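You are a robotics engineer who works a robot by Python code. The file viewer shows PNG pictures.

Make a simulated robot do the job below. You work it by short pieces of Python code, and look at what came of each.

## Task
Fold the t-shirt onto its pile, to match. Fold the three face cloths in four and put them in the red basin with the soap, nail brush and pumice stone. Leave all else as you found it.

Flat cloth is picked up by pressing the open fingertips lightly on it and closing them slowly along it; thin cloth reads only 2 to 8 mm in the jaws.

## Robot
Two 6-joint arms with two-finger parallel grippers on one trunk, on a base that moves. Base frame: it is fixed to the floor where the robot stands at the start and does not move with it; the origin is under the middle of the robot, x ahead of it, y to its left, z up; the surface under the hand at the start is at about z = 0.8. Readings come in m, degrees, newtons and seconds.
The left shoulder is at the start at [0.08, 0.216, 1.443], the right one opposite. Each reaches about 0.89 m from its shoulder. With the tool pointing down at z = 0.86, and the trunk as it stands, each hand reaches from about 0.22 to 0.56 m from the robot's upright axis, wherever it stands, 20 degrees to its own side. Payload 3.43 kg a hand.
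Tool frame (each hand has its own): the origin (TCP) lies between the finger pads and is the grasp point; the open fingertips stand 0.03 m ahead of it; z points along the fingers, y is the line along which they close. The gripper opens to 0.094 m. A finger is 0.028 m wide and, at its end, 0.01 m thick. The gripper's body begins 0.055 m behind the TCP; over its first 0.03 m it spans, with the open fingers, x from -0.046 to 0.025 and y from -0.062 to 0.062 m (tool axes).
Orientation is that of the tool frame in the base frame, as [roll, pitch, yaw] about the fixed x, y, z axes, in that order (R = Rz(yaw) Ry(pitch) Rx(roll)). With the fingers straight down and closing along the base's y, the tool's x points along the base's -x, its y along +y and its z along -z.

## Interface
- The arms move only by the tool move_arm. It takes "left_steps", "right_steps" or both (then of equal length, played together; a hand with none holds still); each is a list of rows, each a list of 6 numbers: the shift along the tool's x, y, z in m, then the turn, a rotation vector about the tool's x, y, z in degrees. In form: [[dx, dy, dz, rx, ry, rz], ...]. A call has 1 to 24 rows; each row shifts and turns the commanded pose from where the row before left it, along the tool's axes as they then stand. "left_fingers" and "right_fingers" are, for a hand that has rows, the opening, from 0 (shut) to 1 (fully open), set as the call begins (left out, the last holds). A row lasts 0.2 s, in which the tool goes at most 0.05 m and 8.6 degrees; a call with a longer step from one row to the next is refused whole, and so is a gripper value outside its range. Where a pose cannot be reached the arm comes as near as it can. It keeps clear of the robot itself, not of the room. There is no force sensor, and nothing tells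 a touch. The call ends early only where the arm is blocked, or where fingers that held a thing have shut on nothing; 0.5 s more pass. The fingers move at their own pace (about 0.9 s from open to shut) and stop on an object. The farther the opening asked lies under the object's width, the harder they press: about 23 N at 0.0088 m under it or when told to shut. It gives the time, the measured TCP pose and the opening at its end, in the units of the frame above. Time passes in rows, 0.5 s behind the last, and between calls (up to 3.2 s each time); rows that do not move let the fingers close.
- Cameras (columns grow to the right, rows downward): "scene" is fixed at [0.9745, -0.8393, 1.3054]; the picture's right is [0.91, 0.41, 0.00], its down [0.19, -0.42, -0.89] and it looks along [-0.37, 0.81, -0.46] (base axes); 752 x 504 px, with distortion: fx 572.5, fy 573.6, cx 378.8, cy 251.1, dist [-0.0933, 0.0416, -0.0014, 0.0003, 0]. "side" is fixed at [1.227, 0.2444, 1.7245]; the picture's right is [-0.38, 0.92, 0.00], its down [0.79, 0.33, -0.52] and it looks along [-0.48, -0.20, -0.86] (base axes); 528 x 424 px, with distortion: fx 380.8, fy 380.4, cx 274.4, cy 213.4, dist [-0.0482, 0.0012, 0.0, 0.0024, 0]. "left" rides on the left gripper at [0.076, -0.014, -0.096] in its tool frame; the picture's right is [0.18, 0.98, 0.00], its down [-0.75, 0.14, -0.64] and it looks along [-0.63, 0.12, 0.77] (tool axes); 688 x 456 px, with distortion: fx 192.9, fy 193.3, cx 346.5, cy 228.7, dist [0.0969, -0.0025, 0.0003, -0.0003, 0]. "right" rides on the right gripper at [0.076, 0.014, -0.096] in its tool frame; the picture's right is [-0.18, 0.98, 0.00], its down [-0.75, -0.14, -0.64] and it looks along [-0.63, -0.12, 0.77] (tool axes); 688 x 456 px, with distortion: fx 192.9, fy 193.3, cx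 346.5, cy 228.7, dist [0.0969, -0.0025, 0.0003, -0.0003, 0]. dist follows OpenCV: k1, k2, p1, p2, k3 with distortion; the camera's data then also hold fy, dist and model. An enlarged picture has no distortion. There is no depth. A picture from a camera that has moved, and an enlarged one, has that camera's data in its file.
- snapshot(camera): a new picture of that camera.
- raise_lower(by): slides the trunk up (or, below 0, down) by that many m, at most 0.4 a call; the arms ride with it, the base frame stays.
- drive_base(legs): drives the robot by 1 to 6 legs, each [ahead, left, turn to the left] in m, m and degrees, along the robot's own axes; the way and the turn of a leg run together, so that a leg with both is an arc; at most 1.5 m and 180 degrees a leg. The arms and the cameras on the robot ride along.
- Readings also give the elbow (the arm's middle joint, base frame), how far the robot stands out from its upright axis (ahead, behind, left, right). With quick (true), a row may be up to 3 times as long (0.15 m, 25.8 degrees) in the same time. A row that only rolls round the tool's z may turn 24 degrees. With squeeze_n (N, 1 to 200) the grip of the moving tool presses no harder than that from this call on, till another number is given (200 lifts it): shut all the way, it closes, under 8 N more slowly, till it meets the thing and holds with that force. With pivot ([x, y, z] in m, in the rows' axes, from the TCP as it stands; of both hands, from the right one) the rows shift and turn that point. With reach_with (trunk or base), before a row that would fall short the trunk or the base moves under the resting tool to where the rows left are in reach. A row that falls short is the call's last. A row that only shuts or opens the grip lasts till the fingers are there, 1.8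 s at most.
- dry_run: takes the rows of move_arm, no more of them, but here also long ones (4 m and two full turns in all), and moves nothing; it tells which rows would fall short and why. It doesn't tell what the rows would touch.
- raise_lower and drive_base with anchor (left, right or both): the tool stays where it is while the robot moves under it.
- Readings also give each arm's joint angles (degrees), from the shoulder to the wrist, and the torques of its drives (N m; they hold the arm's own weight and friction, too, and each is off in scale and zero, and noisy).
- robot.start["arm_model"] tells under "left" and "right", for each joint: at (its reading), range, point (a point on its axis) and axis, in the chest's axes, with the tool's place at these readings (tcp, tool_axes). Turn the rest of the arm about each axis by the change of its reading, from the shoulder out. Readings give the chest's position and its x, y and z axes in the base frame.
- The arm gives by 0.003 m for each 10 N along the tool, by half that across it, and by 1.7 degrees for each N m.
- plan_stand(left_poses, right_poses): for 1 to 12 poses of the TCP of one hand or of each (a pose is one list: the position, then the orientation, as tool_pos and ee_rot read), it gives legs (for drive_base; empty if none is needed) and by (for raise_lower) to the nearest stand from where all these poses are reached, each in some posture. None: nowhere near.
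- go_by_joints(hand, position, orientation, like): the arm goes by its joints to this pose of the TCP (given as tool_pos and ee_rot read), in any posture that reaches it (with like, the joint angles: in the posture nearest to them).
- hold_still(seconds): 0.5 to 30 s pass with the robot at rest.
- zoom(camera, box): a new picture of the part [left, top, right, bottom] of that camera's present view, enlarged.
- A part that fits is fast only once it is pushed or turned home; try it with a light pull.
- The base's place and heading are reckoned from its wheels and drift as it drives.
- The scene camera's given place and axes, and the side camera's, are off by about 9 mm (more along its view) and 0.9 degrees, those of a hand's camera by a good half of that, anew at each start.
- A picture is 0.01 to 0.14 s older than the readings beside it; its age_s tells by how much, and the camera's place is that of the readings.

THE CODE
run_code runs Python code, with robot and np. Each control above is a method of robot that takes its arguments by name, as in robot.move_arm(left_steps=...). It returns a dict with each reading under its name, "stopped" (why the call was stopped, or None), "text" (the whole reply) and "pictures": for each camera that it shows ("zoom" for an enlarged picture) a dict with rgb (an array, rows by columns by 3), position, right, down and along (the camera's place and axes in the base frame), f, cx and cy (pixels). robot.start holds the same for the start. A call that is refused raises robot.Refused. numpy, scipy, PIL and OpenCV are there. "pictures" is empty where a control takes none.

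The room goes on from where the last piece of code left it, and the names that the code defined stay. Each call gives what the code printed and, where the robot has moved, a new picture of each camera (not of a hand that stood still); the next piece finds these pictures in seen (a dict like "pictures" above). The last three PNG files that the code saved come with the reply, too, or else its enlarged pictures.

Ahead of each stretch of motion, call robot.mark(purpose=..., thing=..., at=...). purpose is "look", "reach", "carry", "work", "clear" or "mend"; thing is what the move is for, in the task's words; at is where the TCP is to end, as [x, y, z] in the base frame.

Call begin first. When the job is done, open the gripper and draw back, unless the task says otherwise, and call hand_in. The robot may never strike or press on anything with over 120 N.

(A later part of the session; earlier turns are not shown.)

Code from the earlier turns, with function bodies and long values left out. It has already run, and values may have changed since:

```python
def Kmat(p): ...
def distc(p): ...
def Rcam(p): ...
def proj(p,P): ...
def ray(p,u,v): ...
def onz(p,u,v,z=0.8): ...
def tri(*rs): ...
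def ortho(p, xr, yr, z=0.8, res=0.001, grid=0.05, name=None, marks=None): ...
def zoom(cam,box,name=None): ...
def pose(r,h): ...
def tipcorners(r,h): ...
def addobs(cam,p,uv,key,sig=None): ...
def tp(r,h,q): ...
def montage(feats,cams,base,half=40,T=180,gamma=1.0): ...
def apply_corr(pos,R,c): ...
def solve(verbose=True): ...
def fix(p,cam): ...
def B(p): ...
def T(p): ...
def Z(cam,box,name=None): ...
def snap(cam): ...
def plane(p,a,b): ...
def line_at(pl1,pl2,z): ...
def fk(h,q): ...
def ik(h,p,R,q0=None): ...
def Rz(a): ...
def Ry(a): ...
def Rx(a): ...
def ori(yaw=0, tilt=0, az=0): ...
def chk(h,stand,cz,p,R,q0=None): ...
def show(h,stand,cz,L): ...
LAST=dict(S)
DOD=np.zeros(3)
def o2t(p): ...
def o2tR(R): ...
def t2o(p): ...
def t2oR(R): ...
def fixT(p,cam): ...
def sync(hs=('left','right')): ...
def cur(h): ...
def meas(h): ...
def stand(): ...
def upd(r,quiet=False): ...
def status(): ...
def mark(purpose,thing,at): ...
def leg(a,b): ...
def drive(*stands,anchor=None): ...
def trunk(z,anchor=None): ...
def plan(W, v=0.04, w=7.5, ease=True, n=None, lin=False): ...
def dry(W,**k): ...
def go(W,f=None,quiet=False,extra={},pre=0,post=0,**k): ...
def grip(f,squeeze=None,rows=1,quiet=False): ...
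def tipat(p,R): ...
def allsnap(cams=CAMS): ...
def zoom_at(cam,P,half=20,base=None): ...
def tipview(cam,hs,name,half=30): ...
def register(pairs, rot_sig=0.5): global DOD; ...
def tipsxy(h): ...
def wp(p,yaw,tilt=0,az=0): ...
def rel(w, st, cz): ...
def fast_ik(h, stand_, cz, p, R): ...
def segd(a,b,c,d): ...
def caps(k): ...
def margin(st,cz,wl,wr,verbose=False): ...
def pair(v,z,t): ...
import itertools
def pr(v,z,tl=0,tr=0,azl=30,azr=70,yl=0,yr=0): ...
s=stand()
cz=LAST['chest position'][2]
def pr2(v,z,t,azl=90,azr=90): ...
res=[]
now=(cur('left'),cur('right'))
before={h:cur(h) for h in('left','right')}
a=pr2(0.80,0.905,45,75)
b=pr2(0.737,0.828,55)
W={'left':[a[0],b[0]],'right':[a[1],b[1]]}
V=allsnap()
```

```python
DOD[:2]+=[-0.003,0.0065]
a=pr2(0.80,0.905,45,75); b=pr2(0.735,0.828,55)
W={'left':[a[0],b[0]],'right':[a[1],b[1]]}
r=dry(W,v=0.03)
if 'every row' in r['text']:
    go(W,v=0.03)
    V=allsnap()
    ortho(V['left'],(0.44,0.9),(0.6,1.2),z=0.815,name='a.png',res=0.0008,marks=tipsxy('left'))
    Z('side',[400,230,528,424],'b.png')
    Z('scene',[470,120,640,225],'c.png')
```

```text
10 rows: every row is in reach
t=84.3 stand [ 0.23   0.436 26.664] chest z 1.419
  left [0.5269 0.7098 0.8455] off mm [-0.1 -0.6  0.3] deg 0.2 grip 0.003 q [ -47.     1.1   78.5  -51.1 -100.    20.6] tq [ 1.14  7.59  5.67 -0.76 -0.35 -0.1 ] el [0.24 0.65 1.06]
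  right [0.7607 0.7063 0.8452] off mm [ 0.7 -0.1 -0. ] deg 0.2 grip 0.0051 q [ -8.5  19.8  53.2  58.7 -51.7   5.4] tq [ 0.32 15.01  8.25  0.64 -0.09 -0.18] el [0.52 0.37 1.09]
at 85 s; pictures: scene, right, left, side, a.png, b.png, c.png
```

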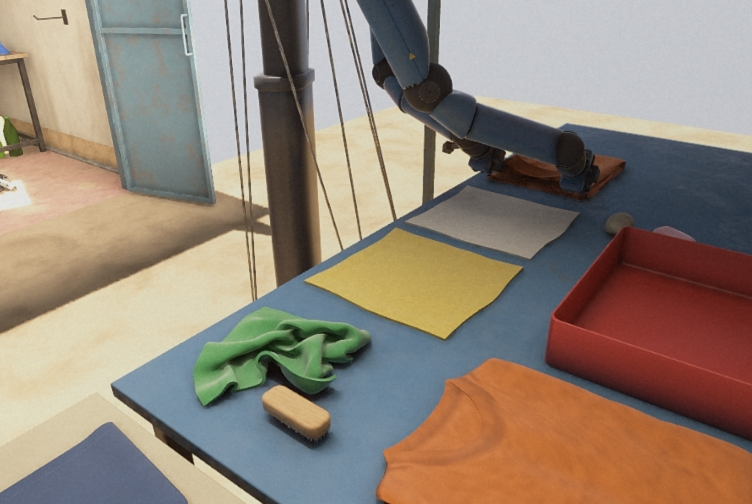

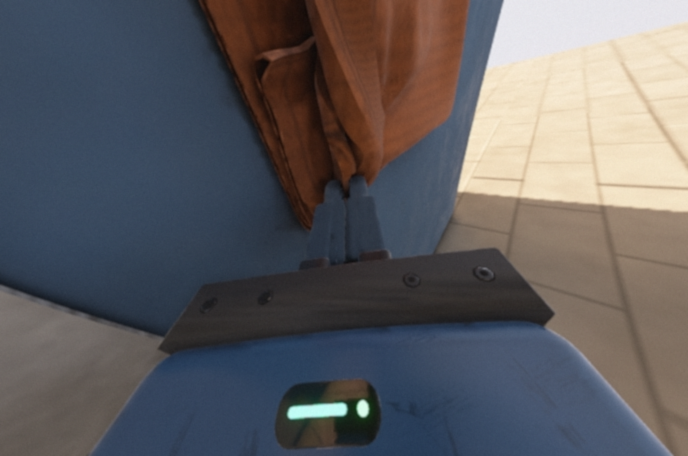

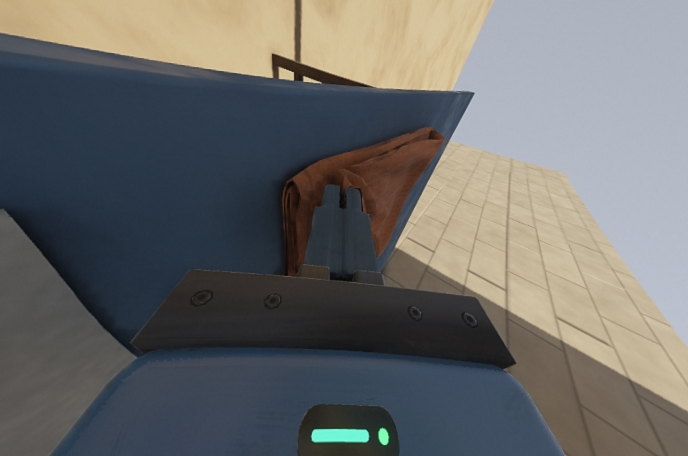

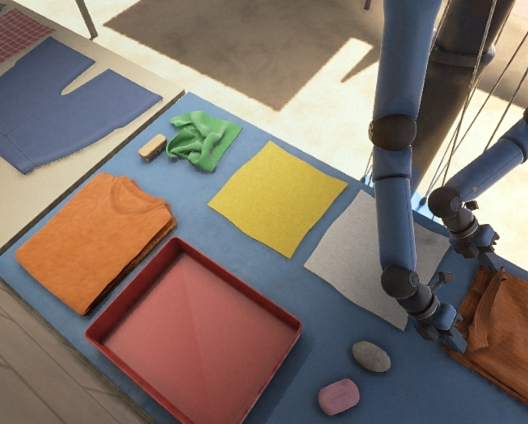

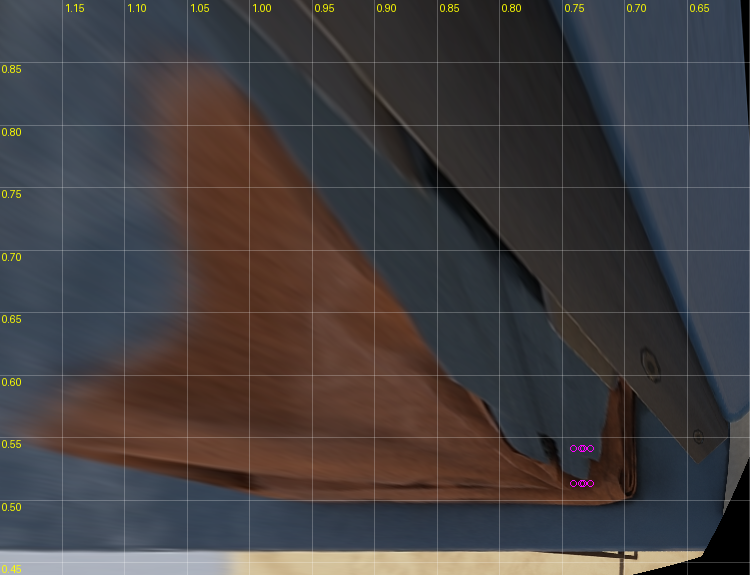

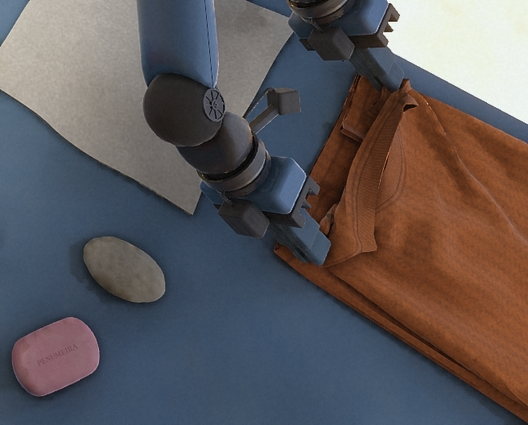

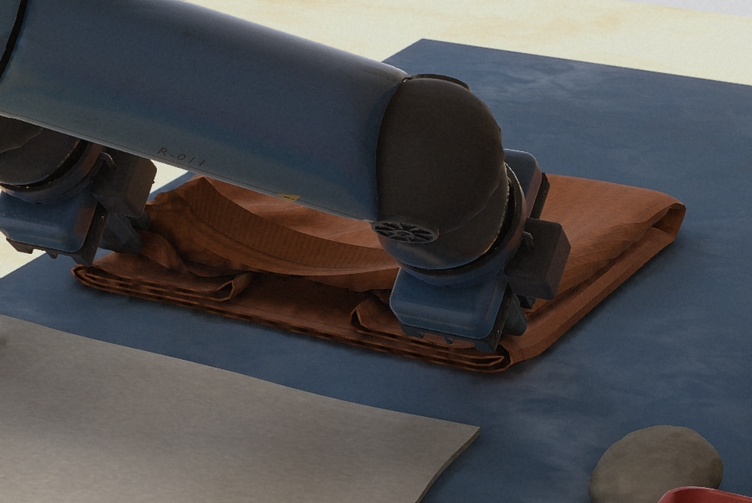

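```python
za=Z('side',[455,255,528,355],'a.png')
zb=Z('right',[230,0,470,240],'b.png')
zc=Z('left',[260,110,460,280],'c.png')
```

```text
at 85 s; pictures: a.png, b.png, c.png
```

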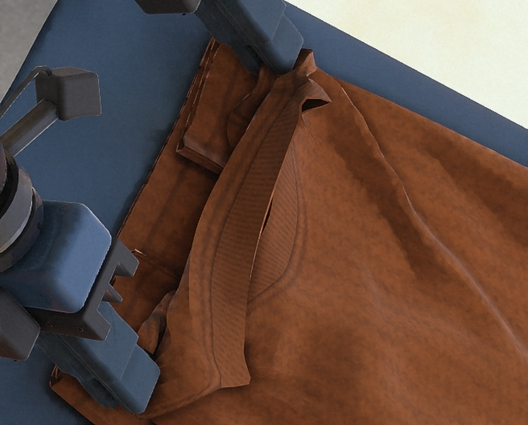

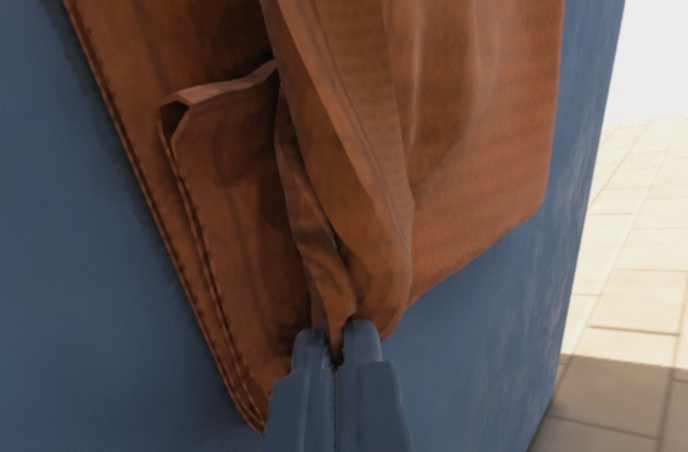

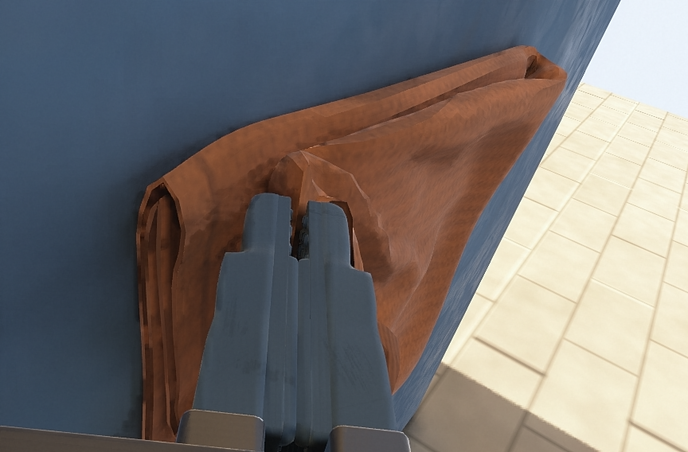

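```python
mark('clear','t-shirt',cur('left')[0])
grip({'left':0.02,'right':0.02})
za=Z('side',[455,255,528,355],'a.png')
zb=Z('right',[230,0,470,240],'b.png')
zc=Z('left',[260,110,460,280],'c.png')
```

```text
t=85.3 stand [ 0.23   0.436 26.664] chest z 1.419
  left [0.527  0.7099 0.8453] off mm [-0.  -0.5  0.1] deg 0.3 grip 0.02 q [ -47.     1.1   78.5  -51.1 -100.    20.6] tq [ 0.45  8.77  5.08 -0.9  -0.41 -0.01] el [0.24 0.65 1.06]
  right [0.76   0.7057 0.8452] off mm [-0.  -0.7 -0. ] deg 0.1 grip 0.0202 q [ -8.5  19.6  53.5  58.6 -51.8   5.5] tq [ 0.58 14.38  7.79  0.77 -0.05 -0.28] el [0.52 0.37 1.09]
at 85 s; pictures: scene, right, left, side, a.png, b.png, c.png
```

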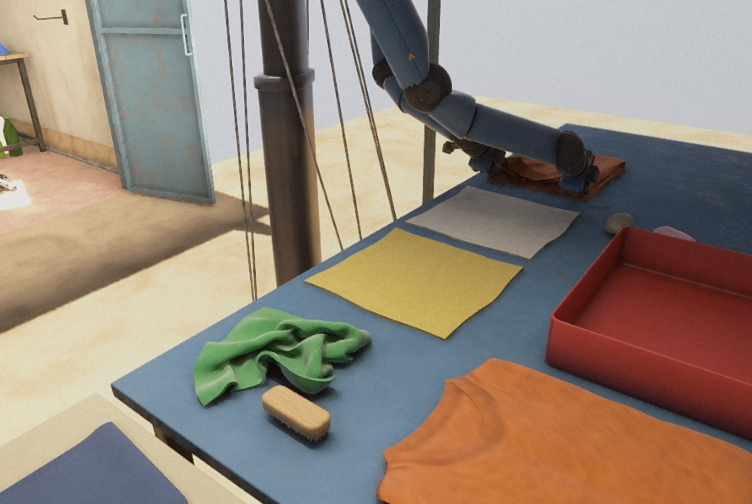

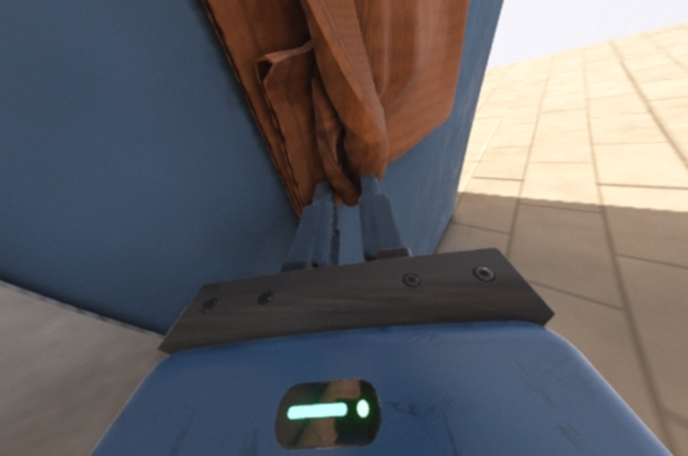

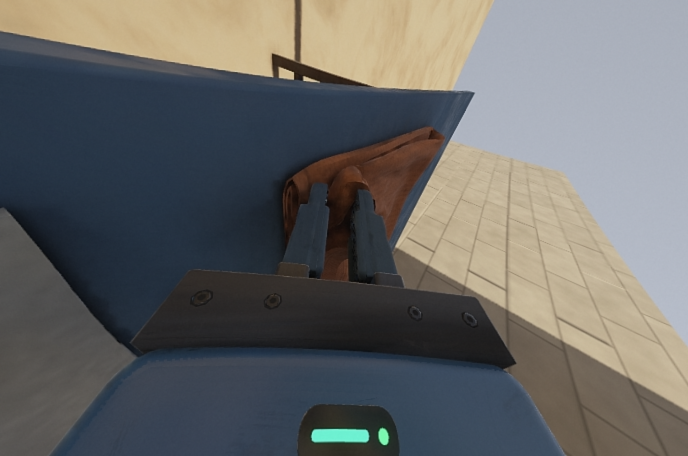

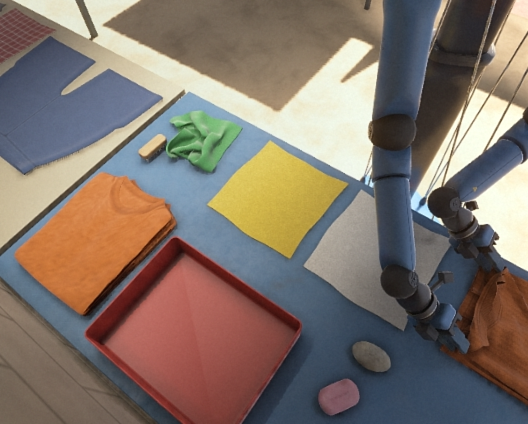

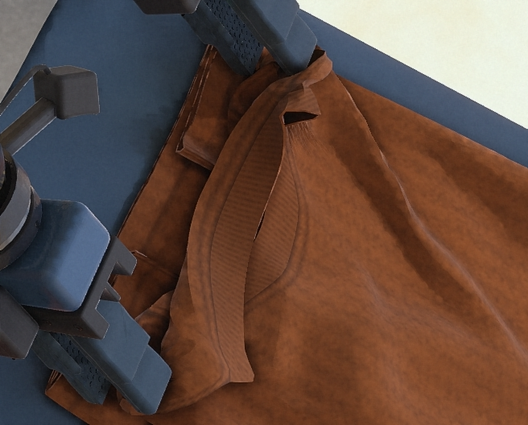

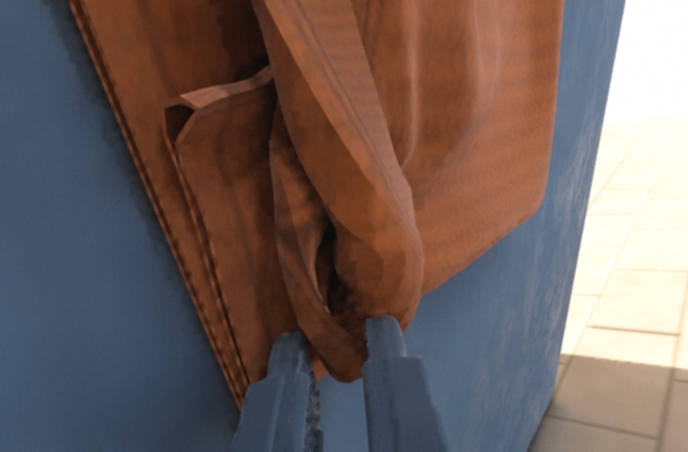

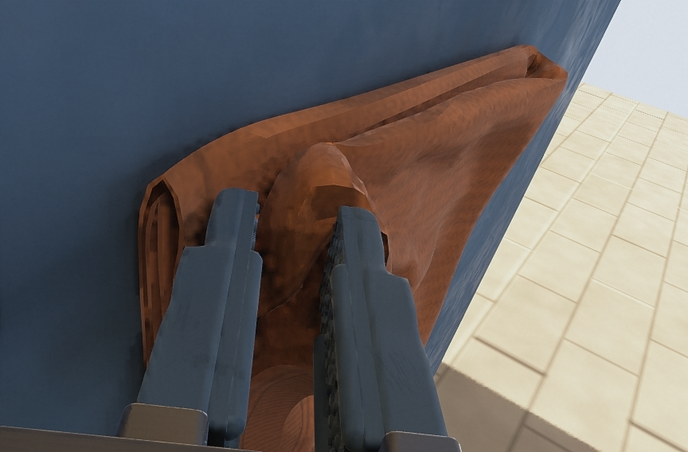

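```python
W={'left':[wp((0.527,0.716,0.845),0,52,90),wp((0.54,0.745,0.885),0,30,90),wp((0.556,0.80,0.875),0,10,90)],
   'right':[wp((0.76,0.712,0.845),0,52,90),wp((0.75,0.745,0.885),0,35,90),wp((0.735,0.80,0.875),0,18,75)]}
for a,b in zip(W['left'],W['right']): margin(stand(),LAST['chest position'][2],a,b,True)
r=dry(W,v=0.035)
if 'every row' in r['text']:
    mark('work','t-shirt',W['left'][-1][0])
    go(W,v=0.035,f={'left':0.02,'right':0.02})
    V=allsnap()
    ortho(V['left'],(0.44,0.84),(0.62,1.08),z=0.822,name='a.png',res=0.0006,marks=tipsxy('left'))
    ortho(V['right'],(0.5,0.9),(0.62,1.08),z=0.822,name='b.png',res=0.0006,marks=tipsxy('right'))
    zs=Z('scene',[480,135,630,215],'c.png')
```

```text
lbody 0.02 {'left': [-49, 0, 85, 104], 'right': [-8, 15, 65, 57]} 0.042
lbody 0.031 {'left': [-33, -3, 105, 104], 'right': [-17, 21, 73, 70]} 0.054
arms 0.015 {'left': [-12, 2, 104, 102], 'right': [-28, 34, 55, 72]} 0.015
8 rows: every row is in reach
t=87.5 stand [ 0.23   0.436 26.664] chest z 1.419
  left [0.556  0.7945 0.9048] off mm [ 0.  -0.3  0.3] deg 0.3 grip 0.02 q [ -11.7    2.6  102.7   -9.7 -102.5  -17.2] tq [ 0.46  9.1   6.56 -0.21  0.14  0.02] el [0.25 0.68 1.06]
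  right [0.7325 0.7908 0.9039] off mm [-0.1 -0.2  0.4] deg 0.1 grip 0.0202 q [-27.7  35.   53.6   6.6 -71.7  53.1] tq [ 0.06 18.73  8.85  0.06  0.19 -0.21] el [0.53 0.47 1.14]
at 87 s; pictures: scene, right, left, side, a.png, b.png, c.png
```

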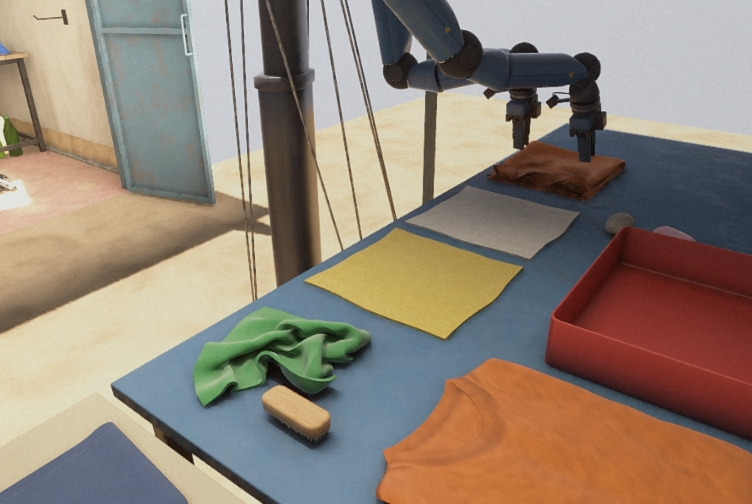

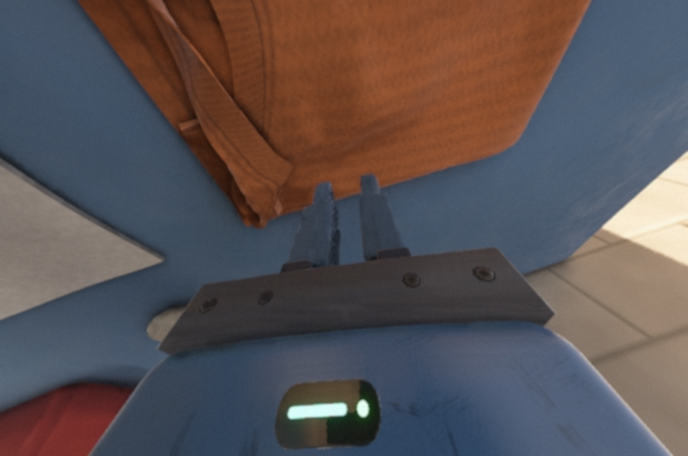

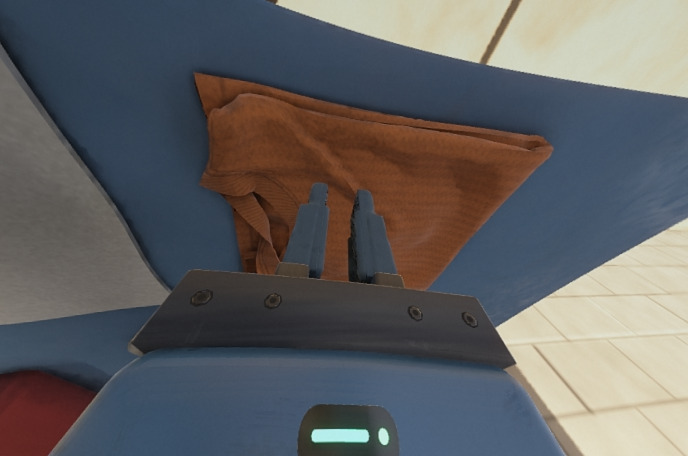

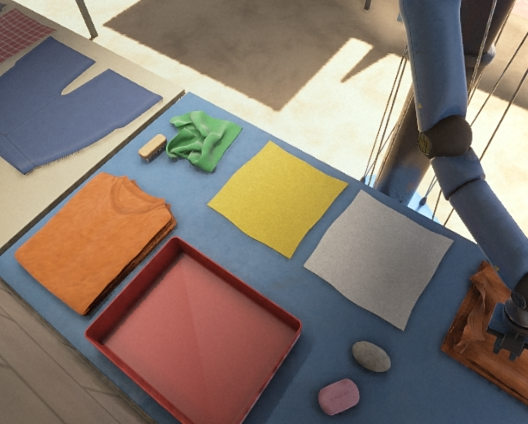

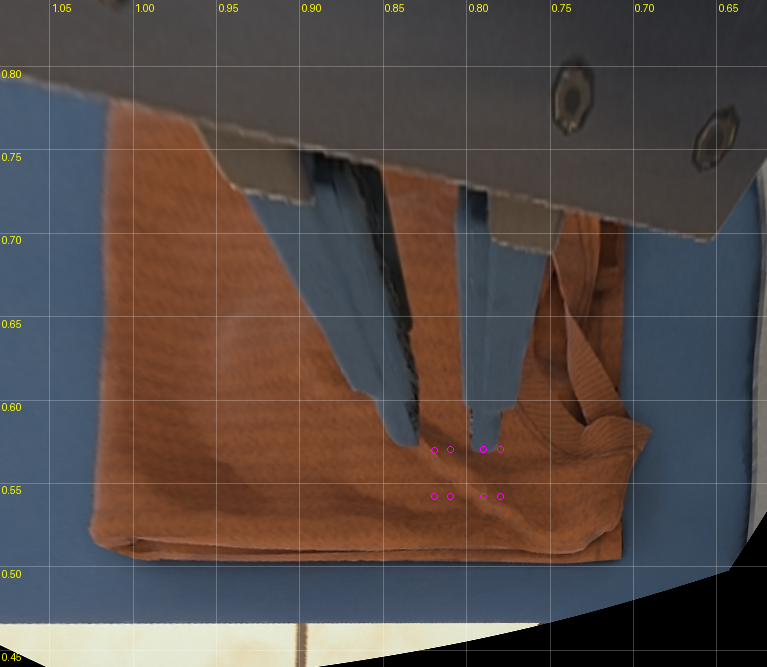

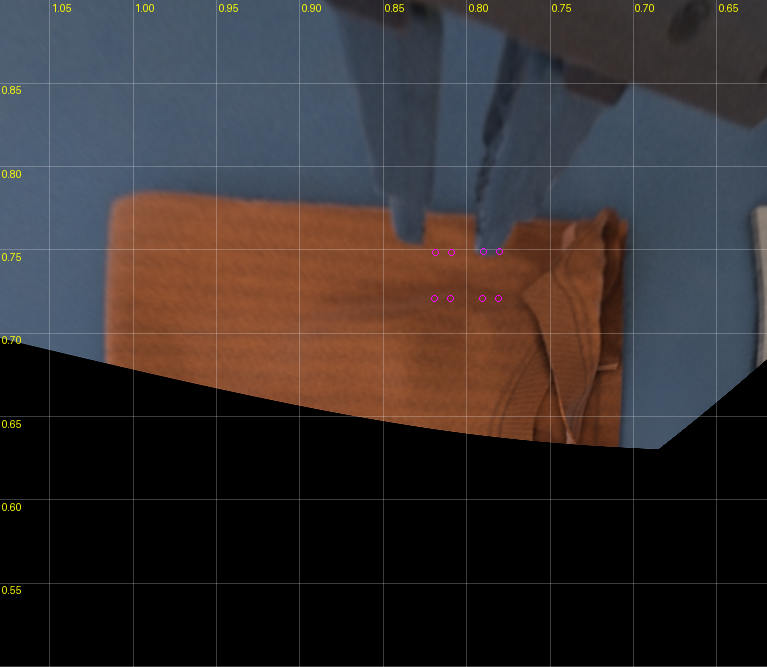

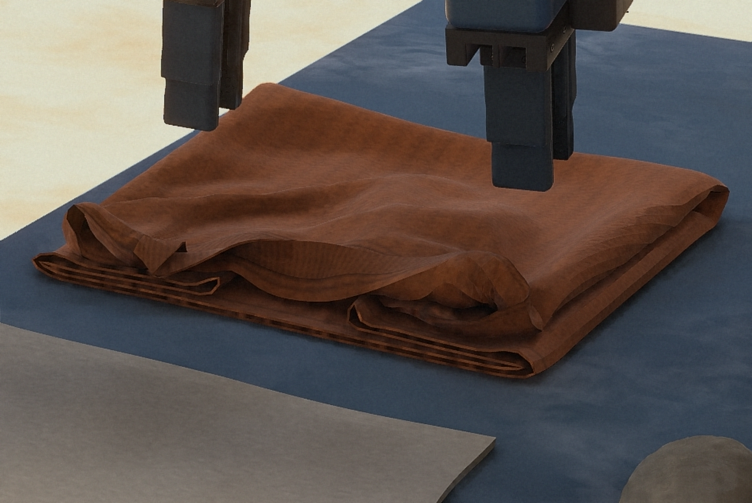

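```python
def onv(p,uv,v): o,d=ray(p,*uv); return o+d*(v-o[1])/d[1]
zr=Z('right',[190,100,330,240],'a.png')
zd=Z('side',[440,255,528,370],'b.png')
for uv,v in [((480,252),0.74),((455,253),0.765),((420,258),0.755),((290,241),0.745),((527,290),0.73),((535,320),0.72),((80,204),0.73),((440,300),0.72),((450,335),0.705)]: print(uv,onv(zs,uv,v))
```

```text
(480, 252) [0.7319 0.74   0.8471]
(455, 253) [0.7122 0.765  0.8357]
(420, 258) [0.6981 0.755  0.833 ]
(290, 241) [0.6329 0.745  0.8321]
(527, 290) [0.7603 0.73   0.836 ]
(535, 320) [0.7692 0.72   0.8253]
(80, 204) [0.5206 0.73   0.8352]
(440, 300) [0.7219 0.72   0.8257]
(450, 335) [0.7339 0.705  0.8144]
at 87 s; pictures: a.png, b.png
```

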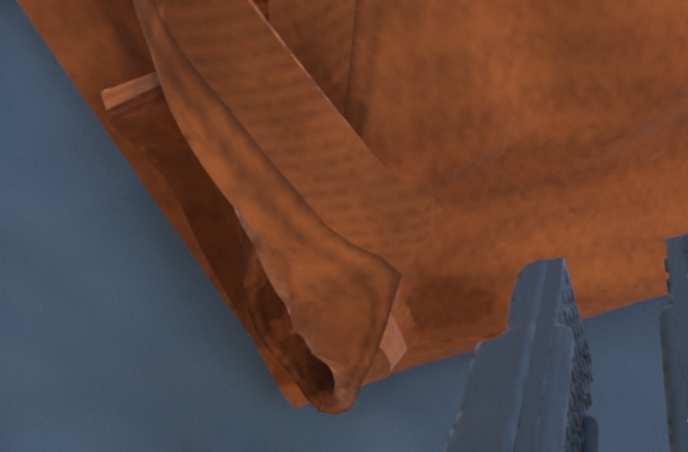

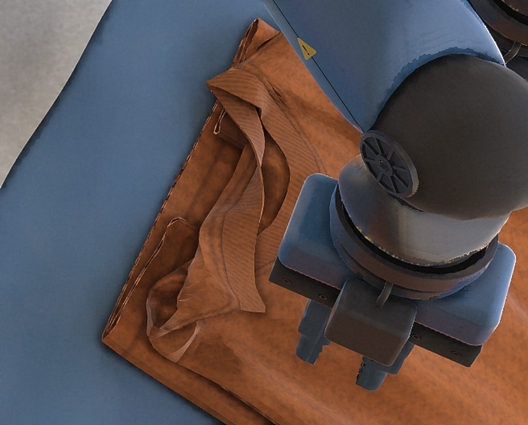

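```python
W={'right':[wp((0.731,0.797,0.833),0,13,65),wp((0.733,0.76,0.830),0,8,65),wp((0.736,0.70,0.828),0,2,65),wp((0.737,0.66,0.830),0,0,65),wp((0.74,0.65,0.885),0,0,65)]}
r=dry(W,v=0.025)
if 'every row' in r['text']:
    mark('work','t-shirt',W['right'][-2][0])
    go(W,v=0.025)
    zd=Z('side',[400,240,528,424],'b.png'); ortho(zd,(0.45,0.9),(0.6,1.0),z=0.818,name='a.png',res=0.0006)
    zs=Z('scene',[480,135,630,215],'c.png')
```

```text
11 rows: every row is in reach
t=90.1 stand [ 0.23   0.436 26.664] chest z 1.419
  left [0.5559 0.7942 0.9049] off mm [-0.1 -0.6  0.4] deg 0.3 grip 0.02 q [ -11.8    2.5  102.7   -9.9 -102.4  -17.1] tq [ 0.48  9.18  6.51 -0.22  0.05 -0.01] el [0.25 0.68 1.06]
  right [0.7396 0.6496 0.916 ] off mm [-0.4 -0.4  1. ] deg 0.3 grip 0.0202 q [-20.2  25.2  73.9   0.2 -98.9  46.9] tq [ 0.1  16.53  7.76 -0.08 -0.12 -0.27] el [0.52 0.42 1.11]
at 90 s; pictures: scene, right, side, b.png, a.png, c.png
```

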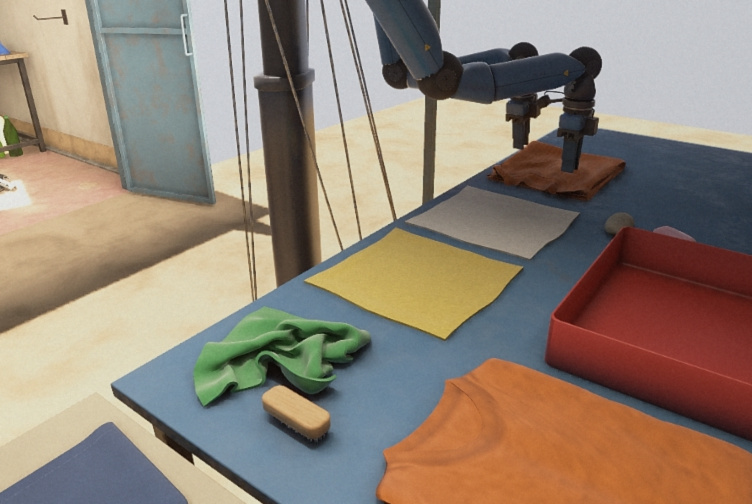

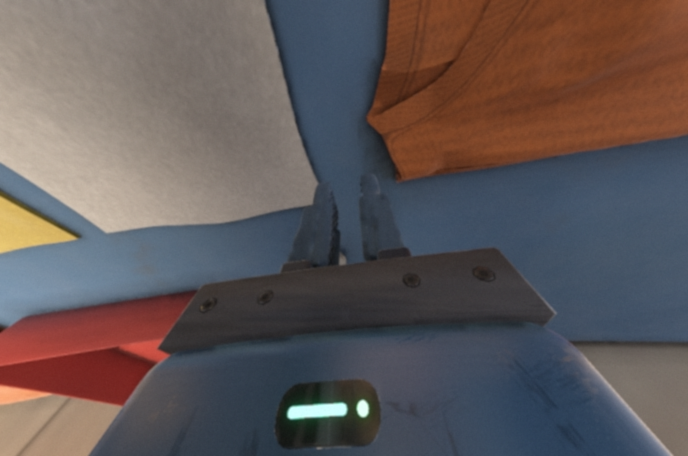

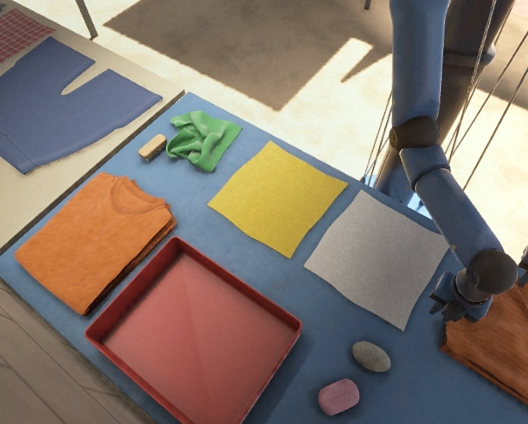

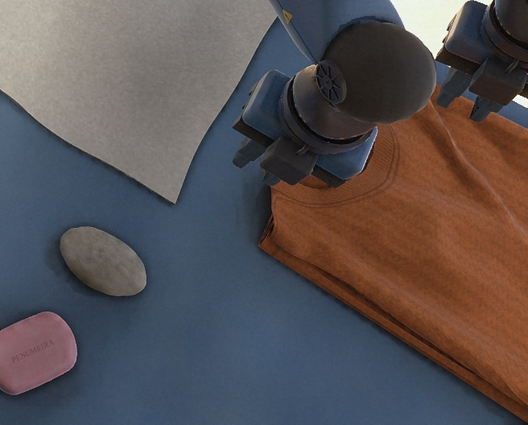

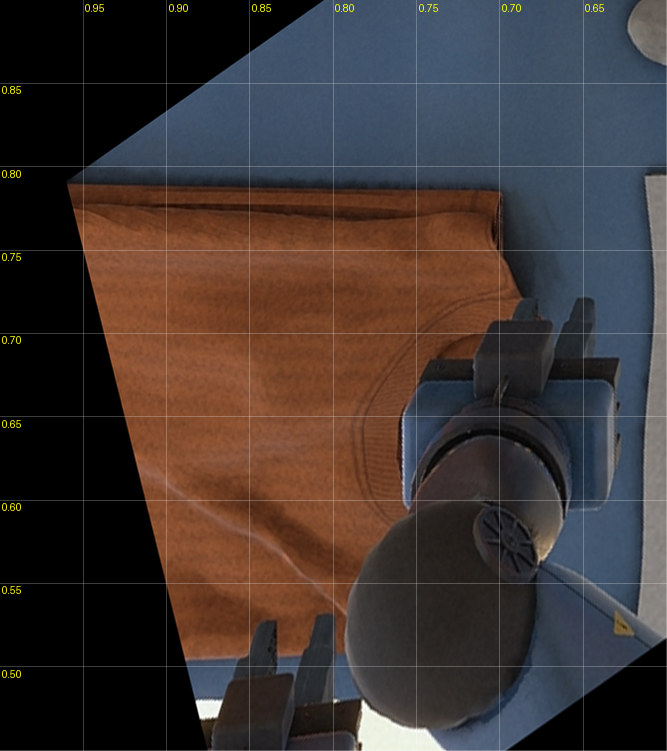

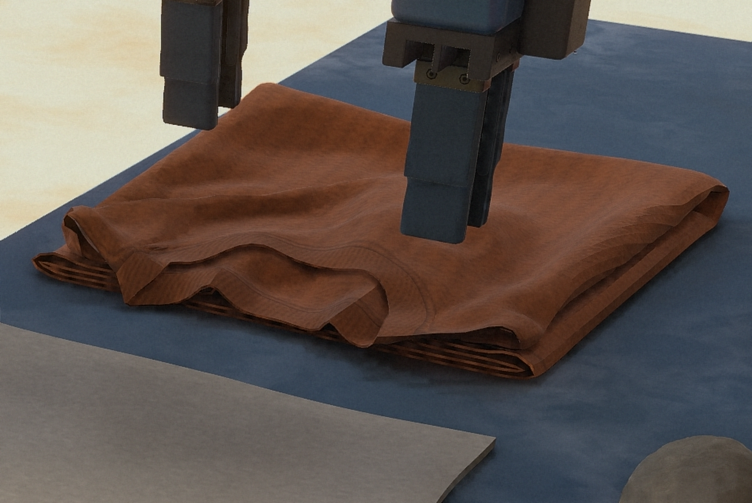

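```python
mark('reach','t-shirt',(0.557,0.962,0.84))
drive((0.135,0.87,0))
V=allsnap()
ortho(V['left'],(0.42,0.9),(0.55,1.45),z=0.799,name='a.png',res=0.001)
ortho(V['right'],(0.42,0.95),(0.5,1.15),z=0.815,name='b.png',res=0.0008)
tipview('scene',['left','right'],'c.png')
```

```text
t=93.6 stand [ 0.127  0.871 -0.036] chest z 1.419
  left [0.5849 1.045  0.9047] off mm [0. 0. 0.] deg 0.0 grip 0.02 q [ -11.8    2.5  102.7   -9.9 -102.4  -17.1] tq [ 0.97  9.47  6.64 -0.12  0.06  0.01] el [0.26 1.08 1.06]
  right [0.684  0.833  0.9158] off mm [0. 0. 0.] deg 0.0 grip 0.0202 q [-20.2  25.3  73.8   0.1 -98.9  46.9] tq [ 0.89 15.87  7.69 -0.1  -0.13 -0.25] el [0.38 0.72 1.11]
at 94 s; pictures: scene, right, left, side, a.png, b.png, c.png
```

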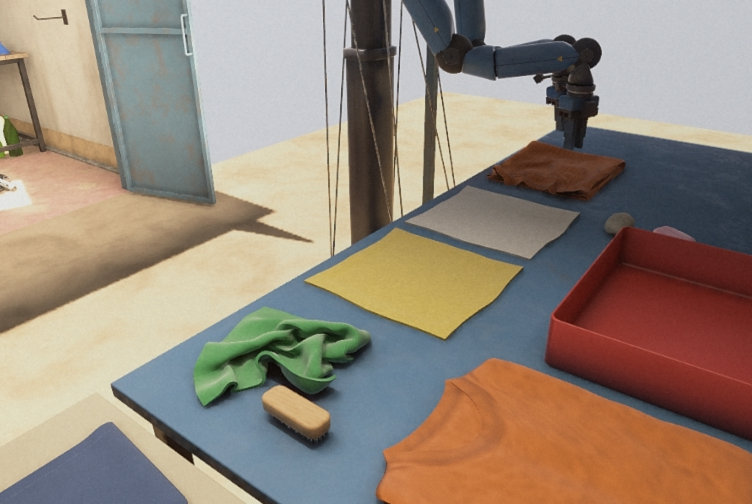

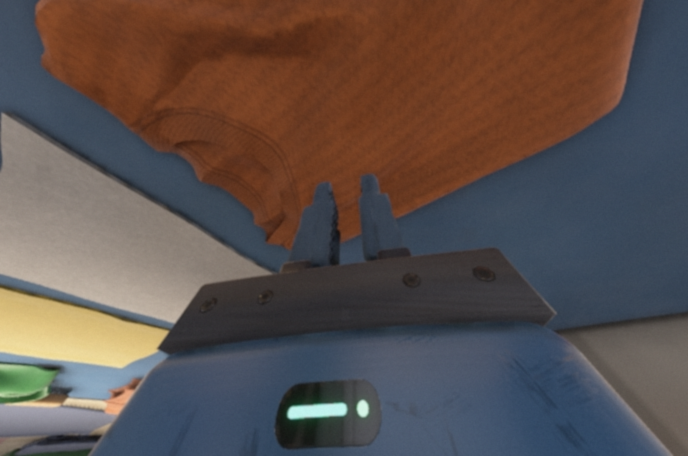

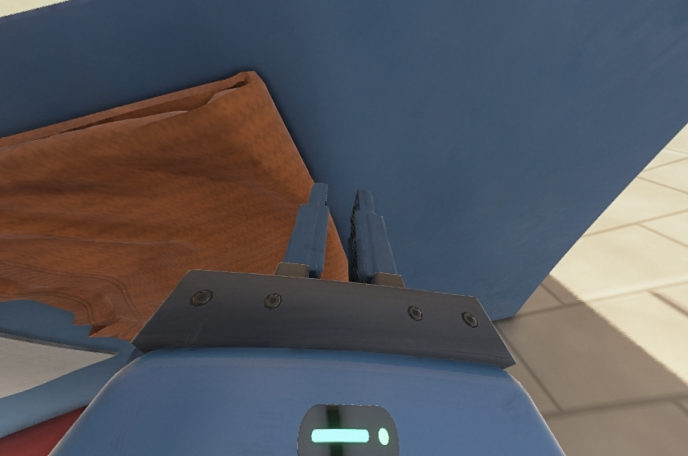

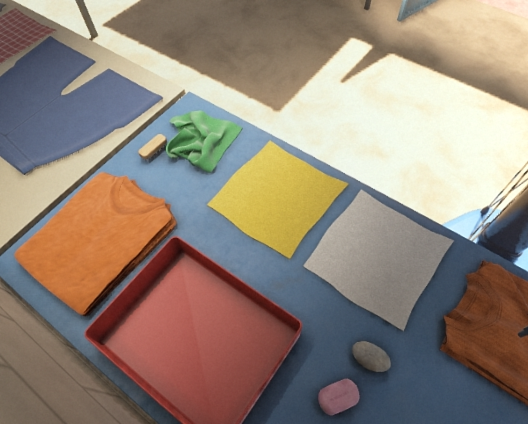

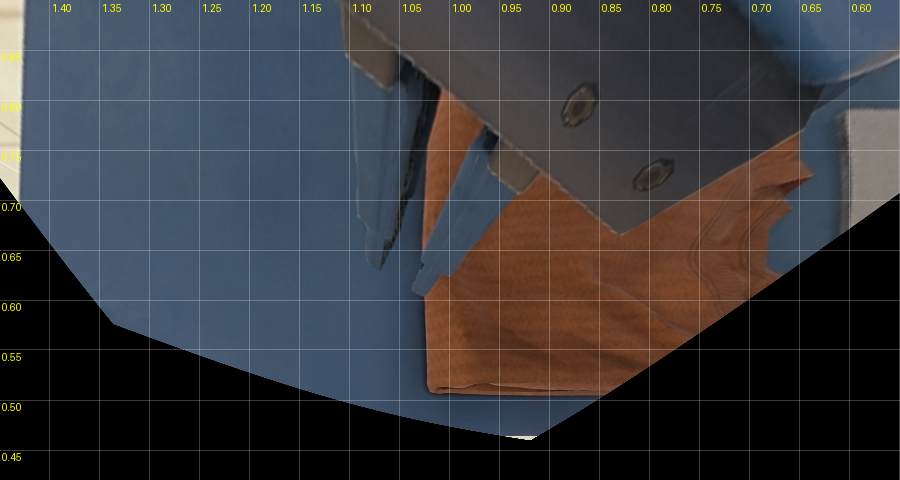

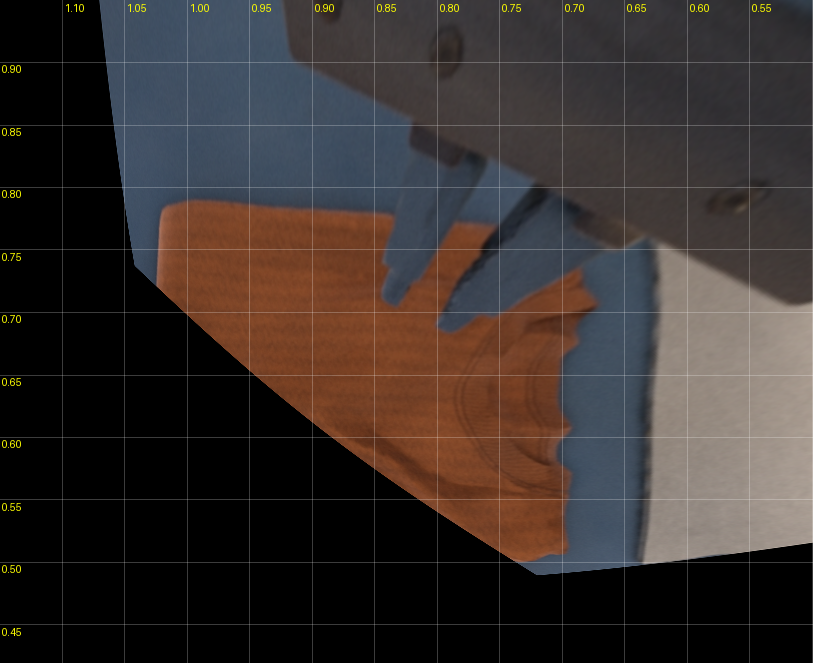

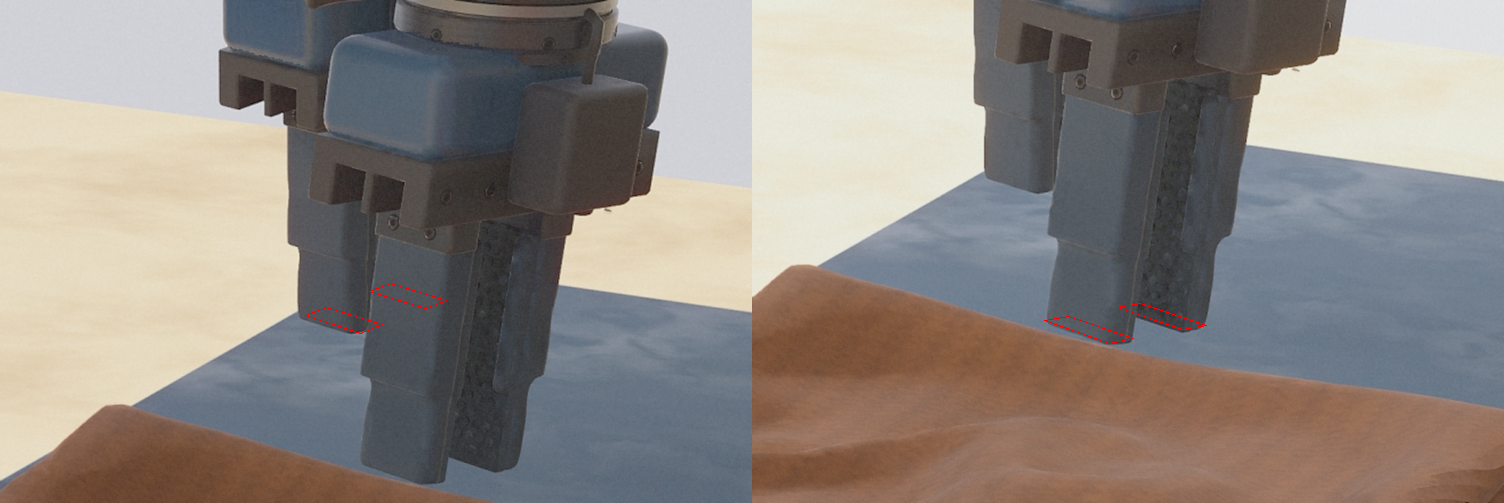

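```python
W={'left':[wp((0.562,0.965,0.85),0),wp((0.56,0.955,0.825),0),wp((0.56,0.955,0.8105),0)],'right':[wp((0.73,0.792,0.855),0),wp((0.737,0.788,0.828),0),wp((0.737,0.788,0.813),0)]}
r=dry(W,v=0.03)
if 'every row' in r['text']:
    mark('reach','t-shirt',W['left'][-1][0])
    go(W,v=0.03,f={'left':0.05,'right':0.05})
    zs=Z('scene',[480,125,640,215],'c.png')
```

```text
7 rows: every row is in reach
t=95.5 stand [ 0.128  0.871 -0.036] chest z 1.419
  left [0.5597 0.9543 0.8418] off mm [-0.3 -0.7  1.3] deg 0.2 grip 0.0501 q [-20.7   3.2  91.1   0.  -94.2  20.7] tq [ 1.18  8.18  6.14  0.   -0.02 -0.01] el [0.26 1.07 1.06]
  right [0.7372 0.787  0.8434] off mm [ 0.2 -1.   0.4] deg 0.1 grip 0.0501 q [-13.8  36.   42.5   0.1 -78.6  13.8] tq [ 0.69 17.33  7.53 -0.06 -0.21 -0.21] el [0.44 0.71 1.15]
at 95 s; pictures: scene, right, left, side, c.png
```

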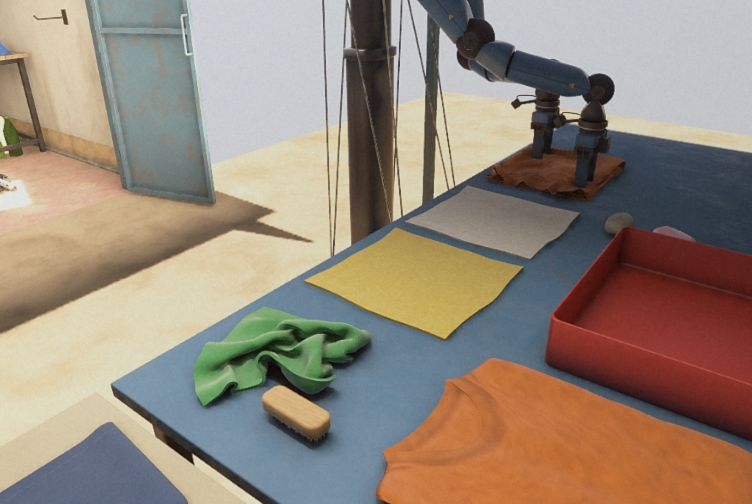

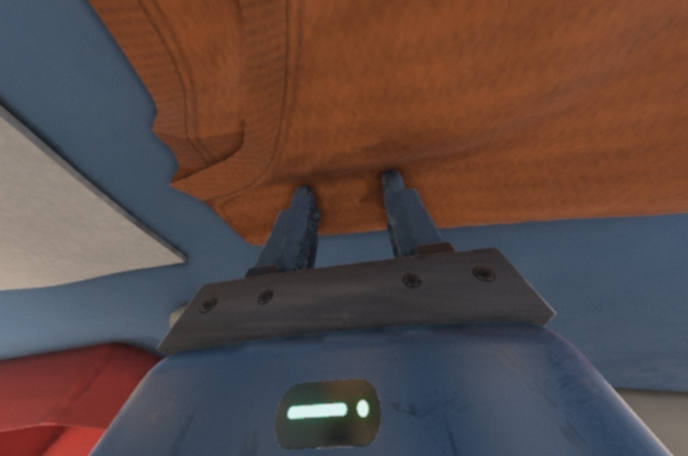

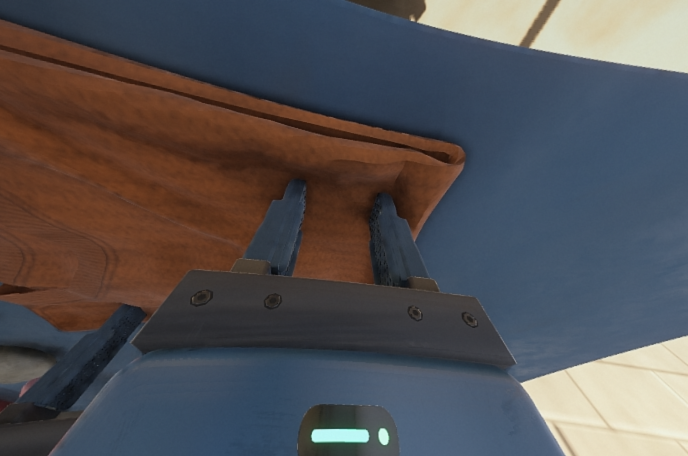

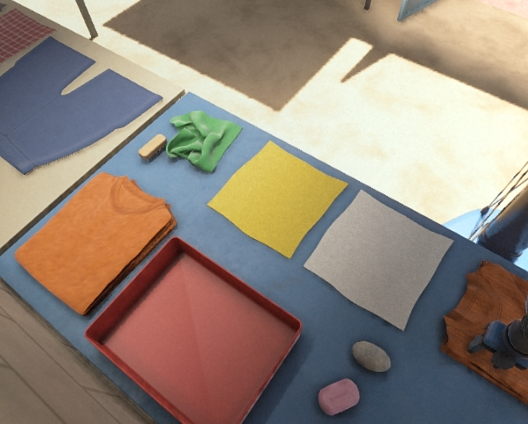

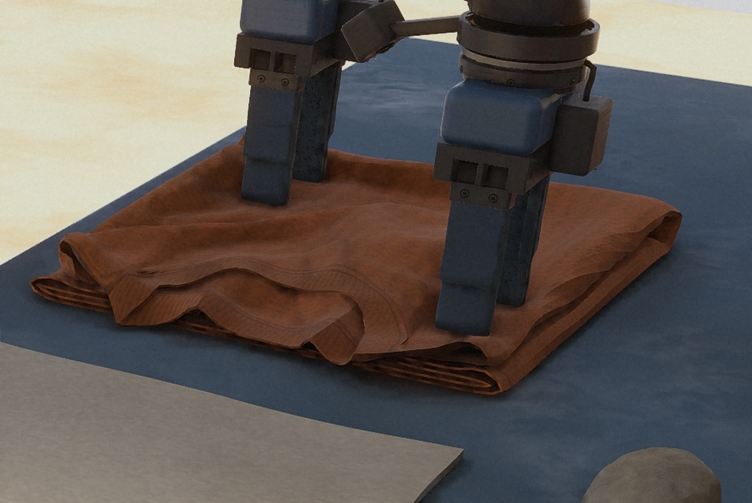

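```python
c0=np.array([0.642,0.861,0]); pl=np.array([0.56,0.955,0.8098])-c0; pr_=np.array([0.737,0.788,0.8098])-c0
A=[0,-15,-30,-45,-60,-75,-86,-90.5]
C=[(0.642,0.861),(0.648,0.869),(0.654,0.876),(0.657,0.881),(0.652,0.884),(0.636,0.885),(0.612,0.885),(0.590,0.885)]
W={'left':[wp(Rz(a)@pl+[c[0],c[1],0],a) for a,c in zip(A,C)],'right':[wp(Rz(a)@pr_+[c[0],c[1],0],a) for a,c in zip(A,C)]}
for a,b in zip(W['left'],W['right']): margin(stand(),LAST['chest position'][2],a,b,True)
r=dry(W,v=0.02,w=5.5)
if 'every row' in r['text']:
    mark('carry','t-shirt',W['left'][-1][0])
    go({h:W[h][:1] for h in W},quiet=True)
    go({h:W[h][1:] for h in W},v=0.02,w=5.5)
    zs=Z('scene',[460,115,640,215],'c.png')
    V=allsnap()
    ortho(V['left'],(0.38,0.85),(0.65,1.15),z=0.815,name='a.png',res=0.0007)
    ortho(V['right'],(0.38,0.85),(0.6,1.1),z=0.815,name='b.png',res=0.0007)
```

```text
lbody 0.042 {'left': [-20, 3, 91, 94], 'right': [-14, 36, 41, 78]} 0.093
lbody 0.055 {'left': [-15, 7, 86, 93], 'right': [-13, 31, 51, 82]} 0.093
lbody 0.076 {'left': [-12, 12, 79, 92], 'right': [-13, 26, 59, 85]} 0.093
arms 0.093 {'left': [-10, 18, 71, 89], 'right': [-13, 20, 68, 88]} 0.093
rbody 0.078 {'left': [-10, 23, 63, 86], 'right': [-14, 14, 77, 91]} 0.093
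rbody 0.053 {'left': [-11, 27, 58, 85], 'right': [-17, 7, 86, 93]} 0.093
rbody 0.038 {'left': [-13, 26, 59, 85], 'right': [-21, 1, 93, 94]} 0.093
rbody 0.034 {'left': [-14, 23, 63, 86], 'right': [-24, -3, 98, 95]} 0.093
19 rows: every row is in reach
t=100.3 stand [ 0.128  0.87  -0.036] chest z 1.419
  left [0.6852 0.9656 0.841 ] off mm [ 0.5 -0.6  1.2] deg 0.2 grip 0.0501 q [-14.2  23.5  63.1   0.2 -86.5 -76.2] tq [ 0.76 14.31  5.12  0.1  -0.3   0.07] el [0.38 1.04 1.1 ]
  right [0.5165 0.789  0.8406] off mm [ 0.3 -1.6  0.8] deg 0.2 grip 0.0501 q [-23.3  -3.2  98.1  -0.1 -94.7 113.6] tq [ 0.03  6.08  6.88  0.08 -0.31 -0.21] el [0.22 0.66 1.06]
at 101 s; pictures: scene, right, left, side, c.png, a.png, b.png
```

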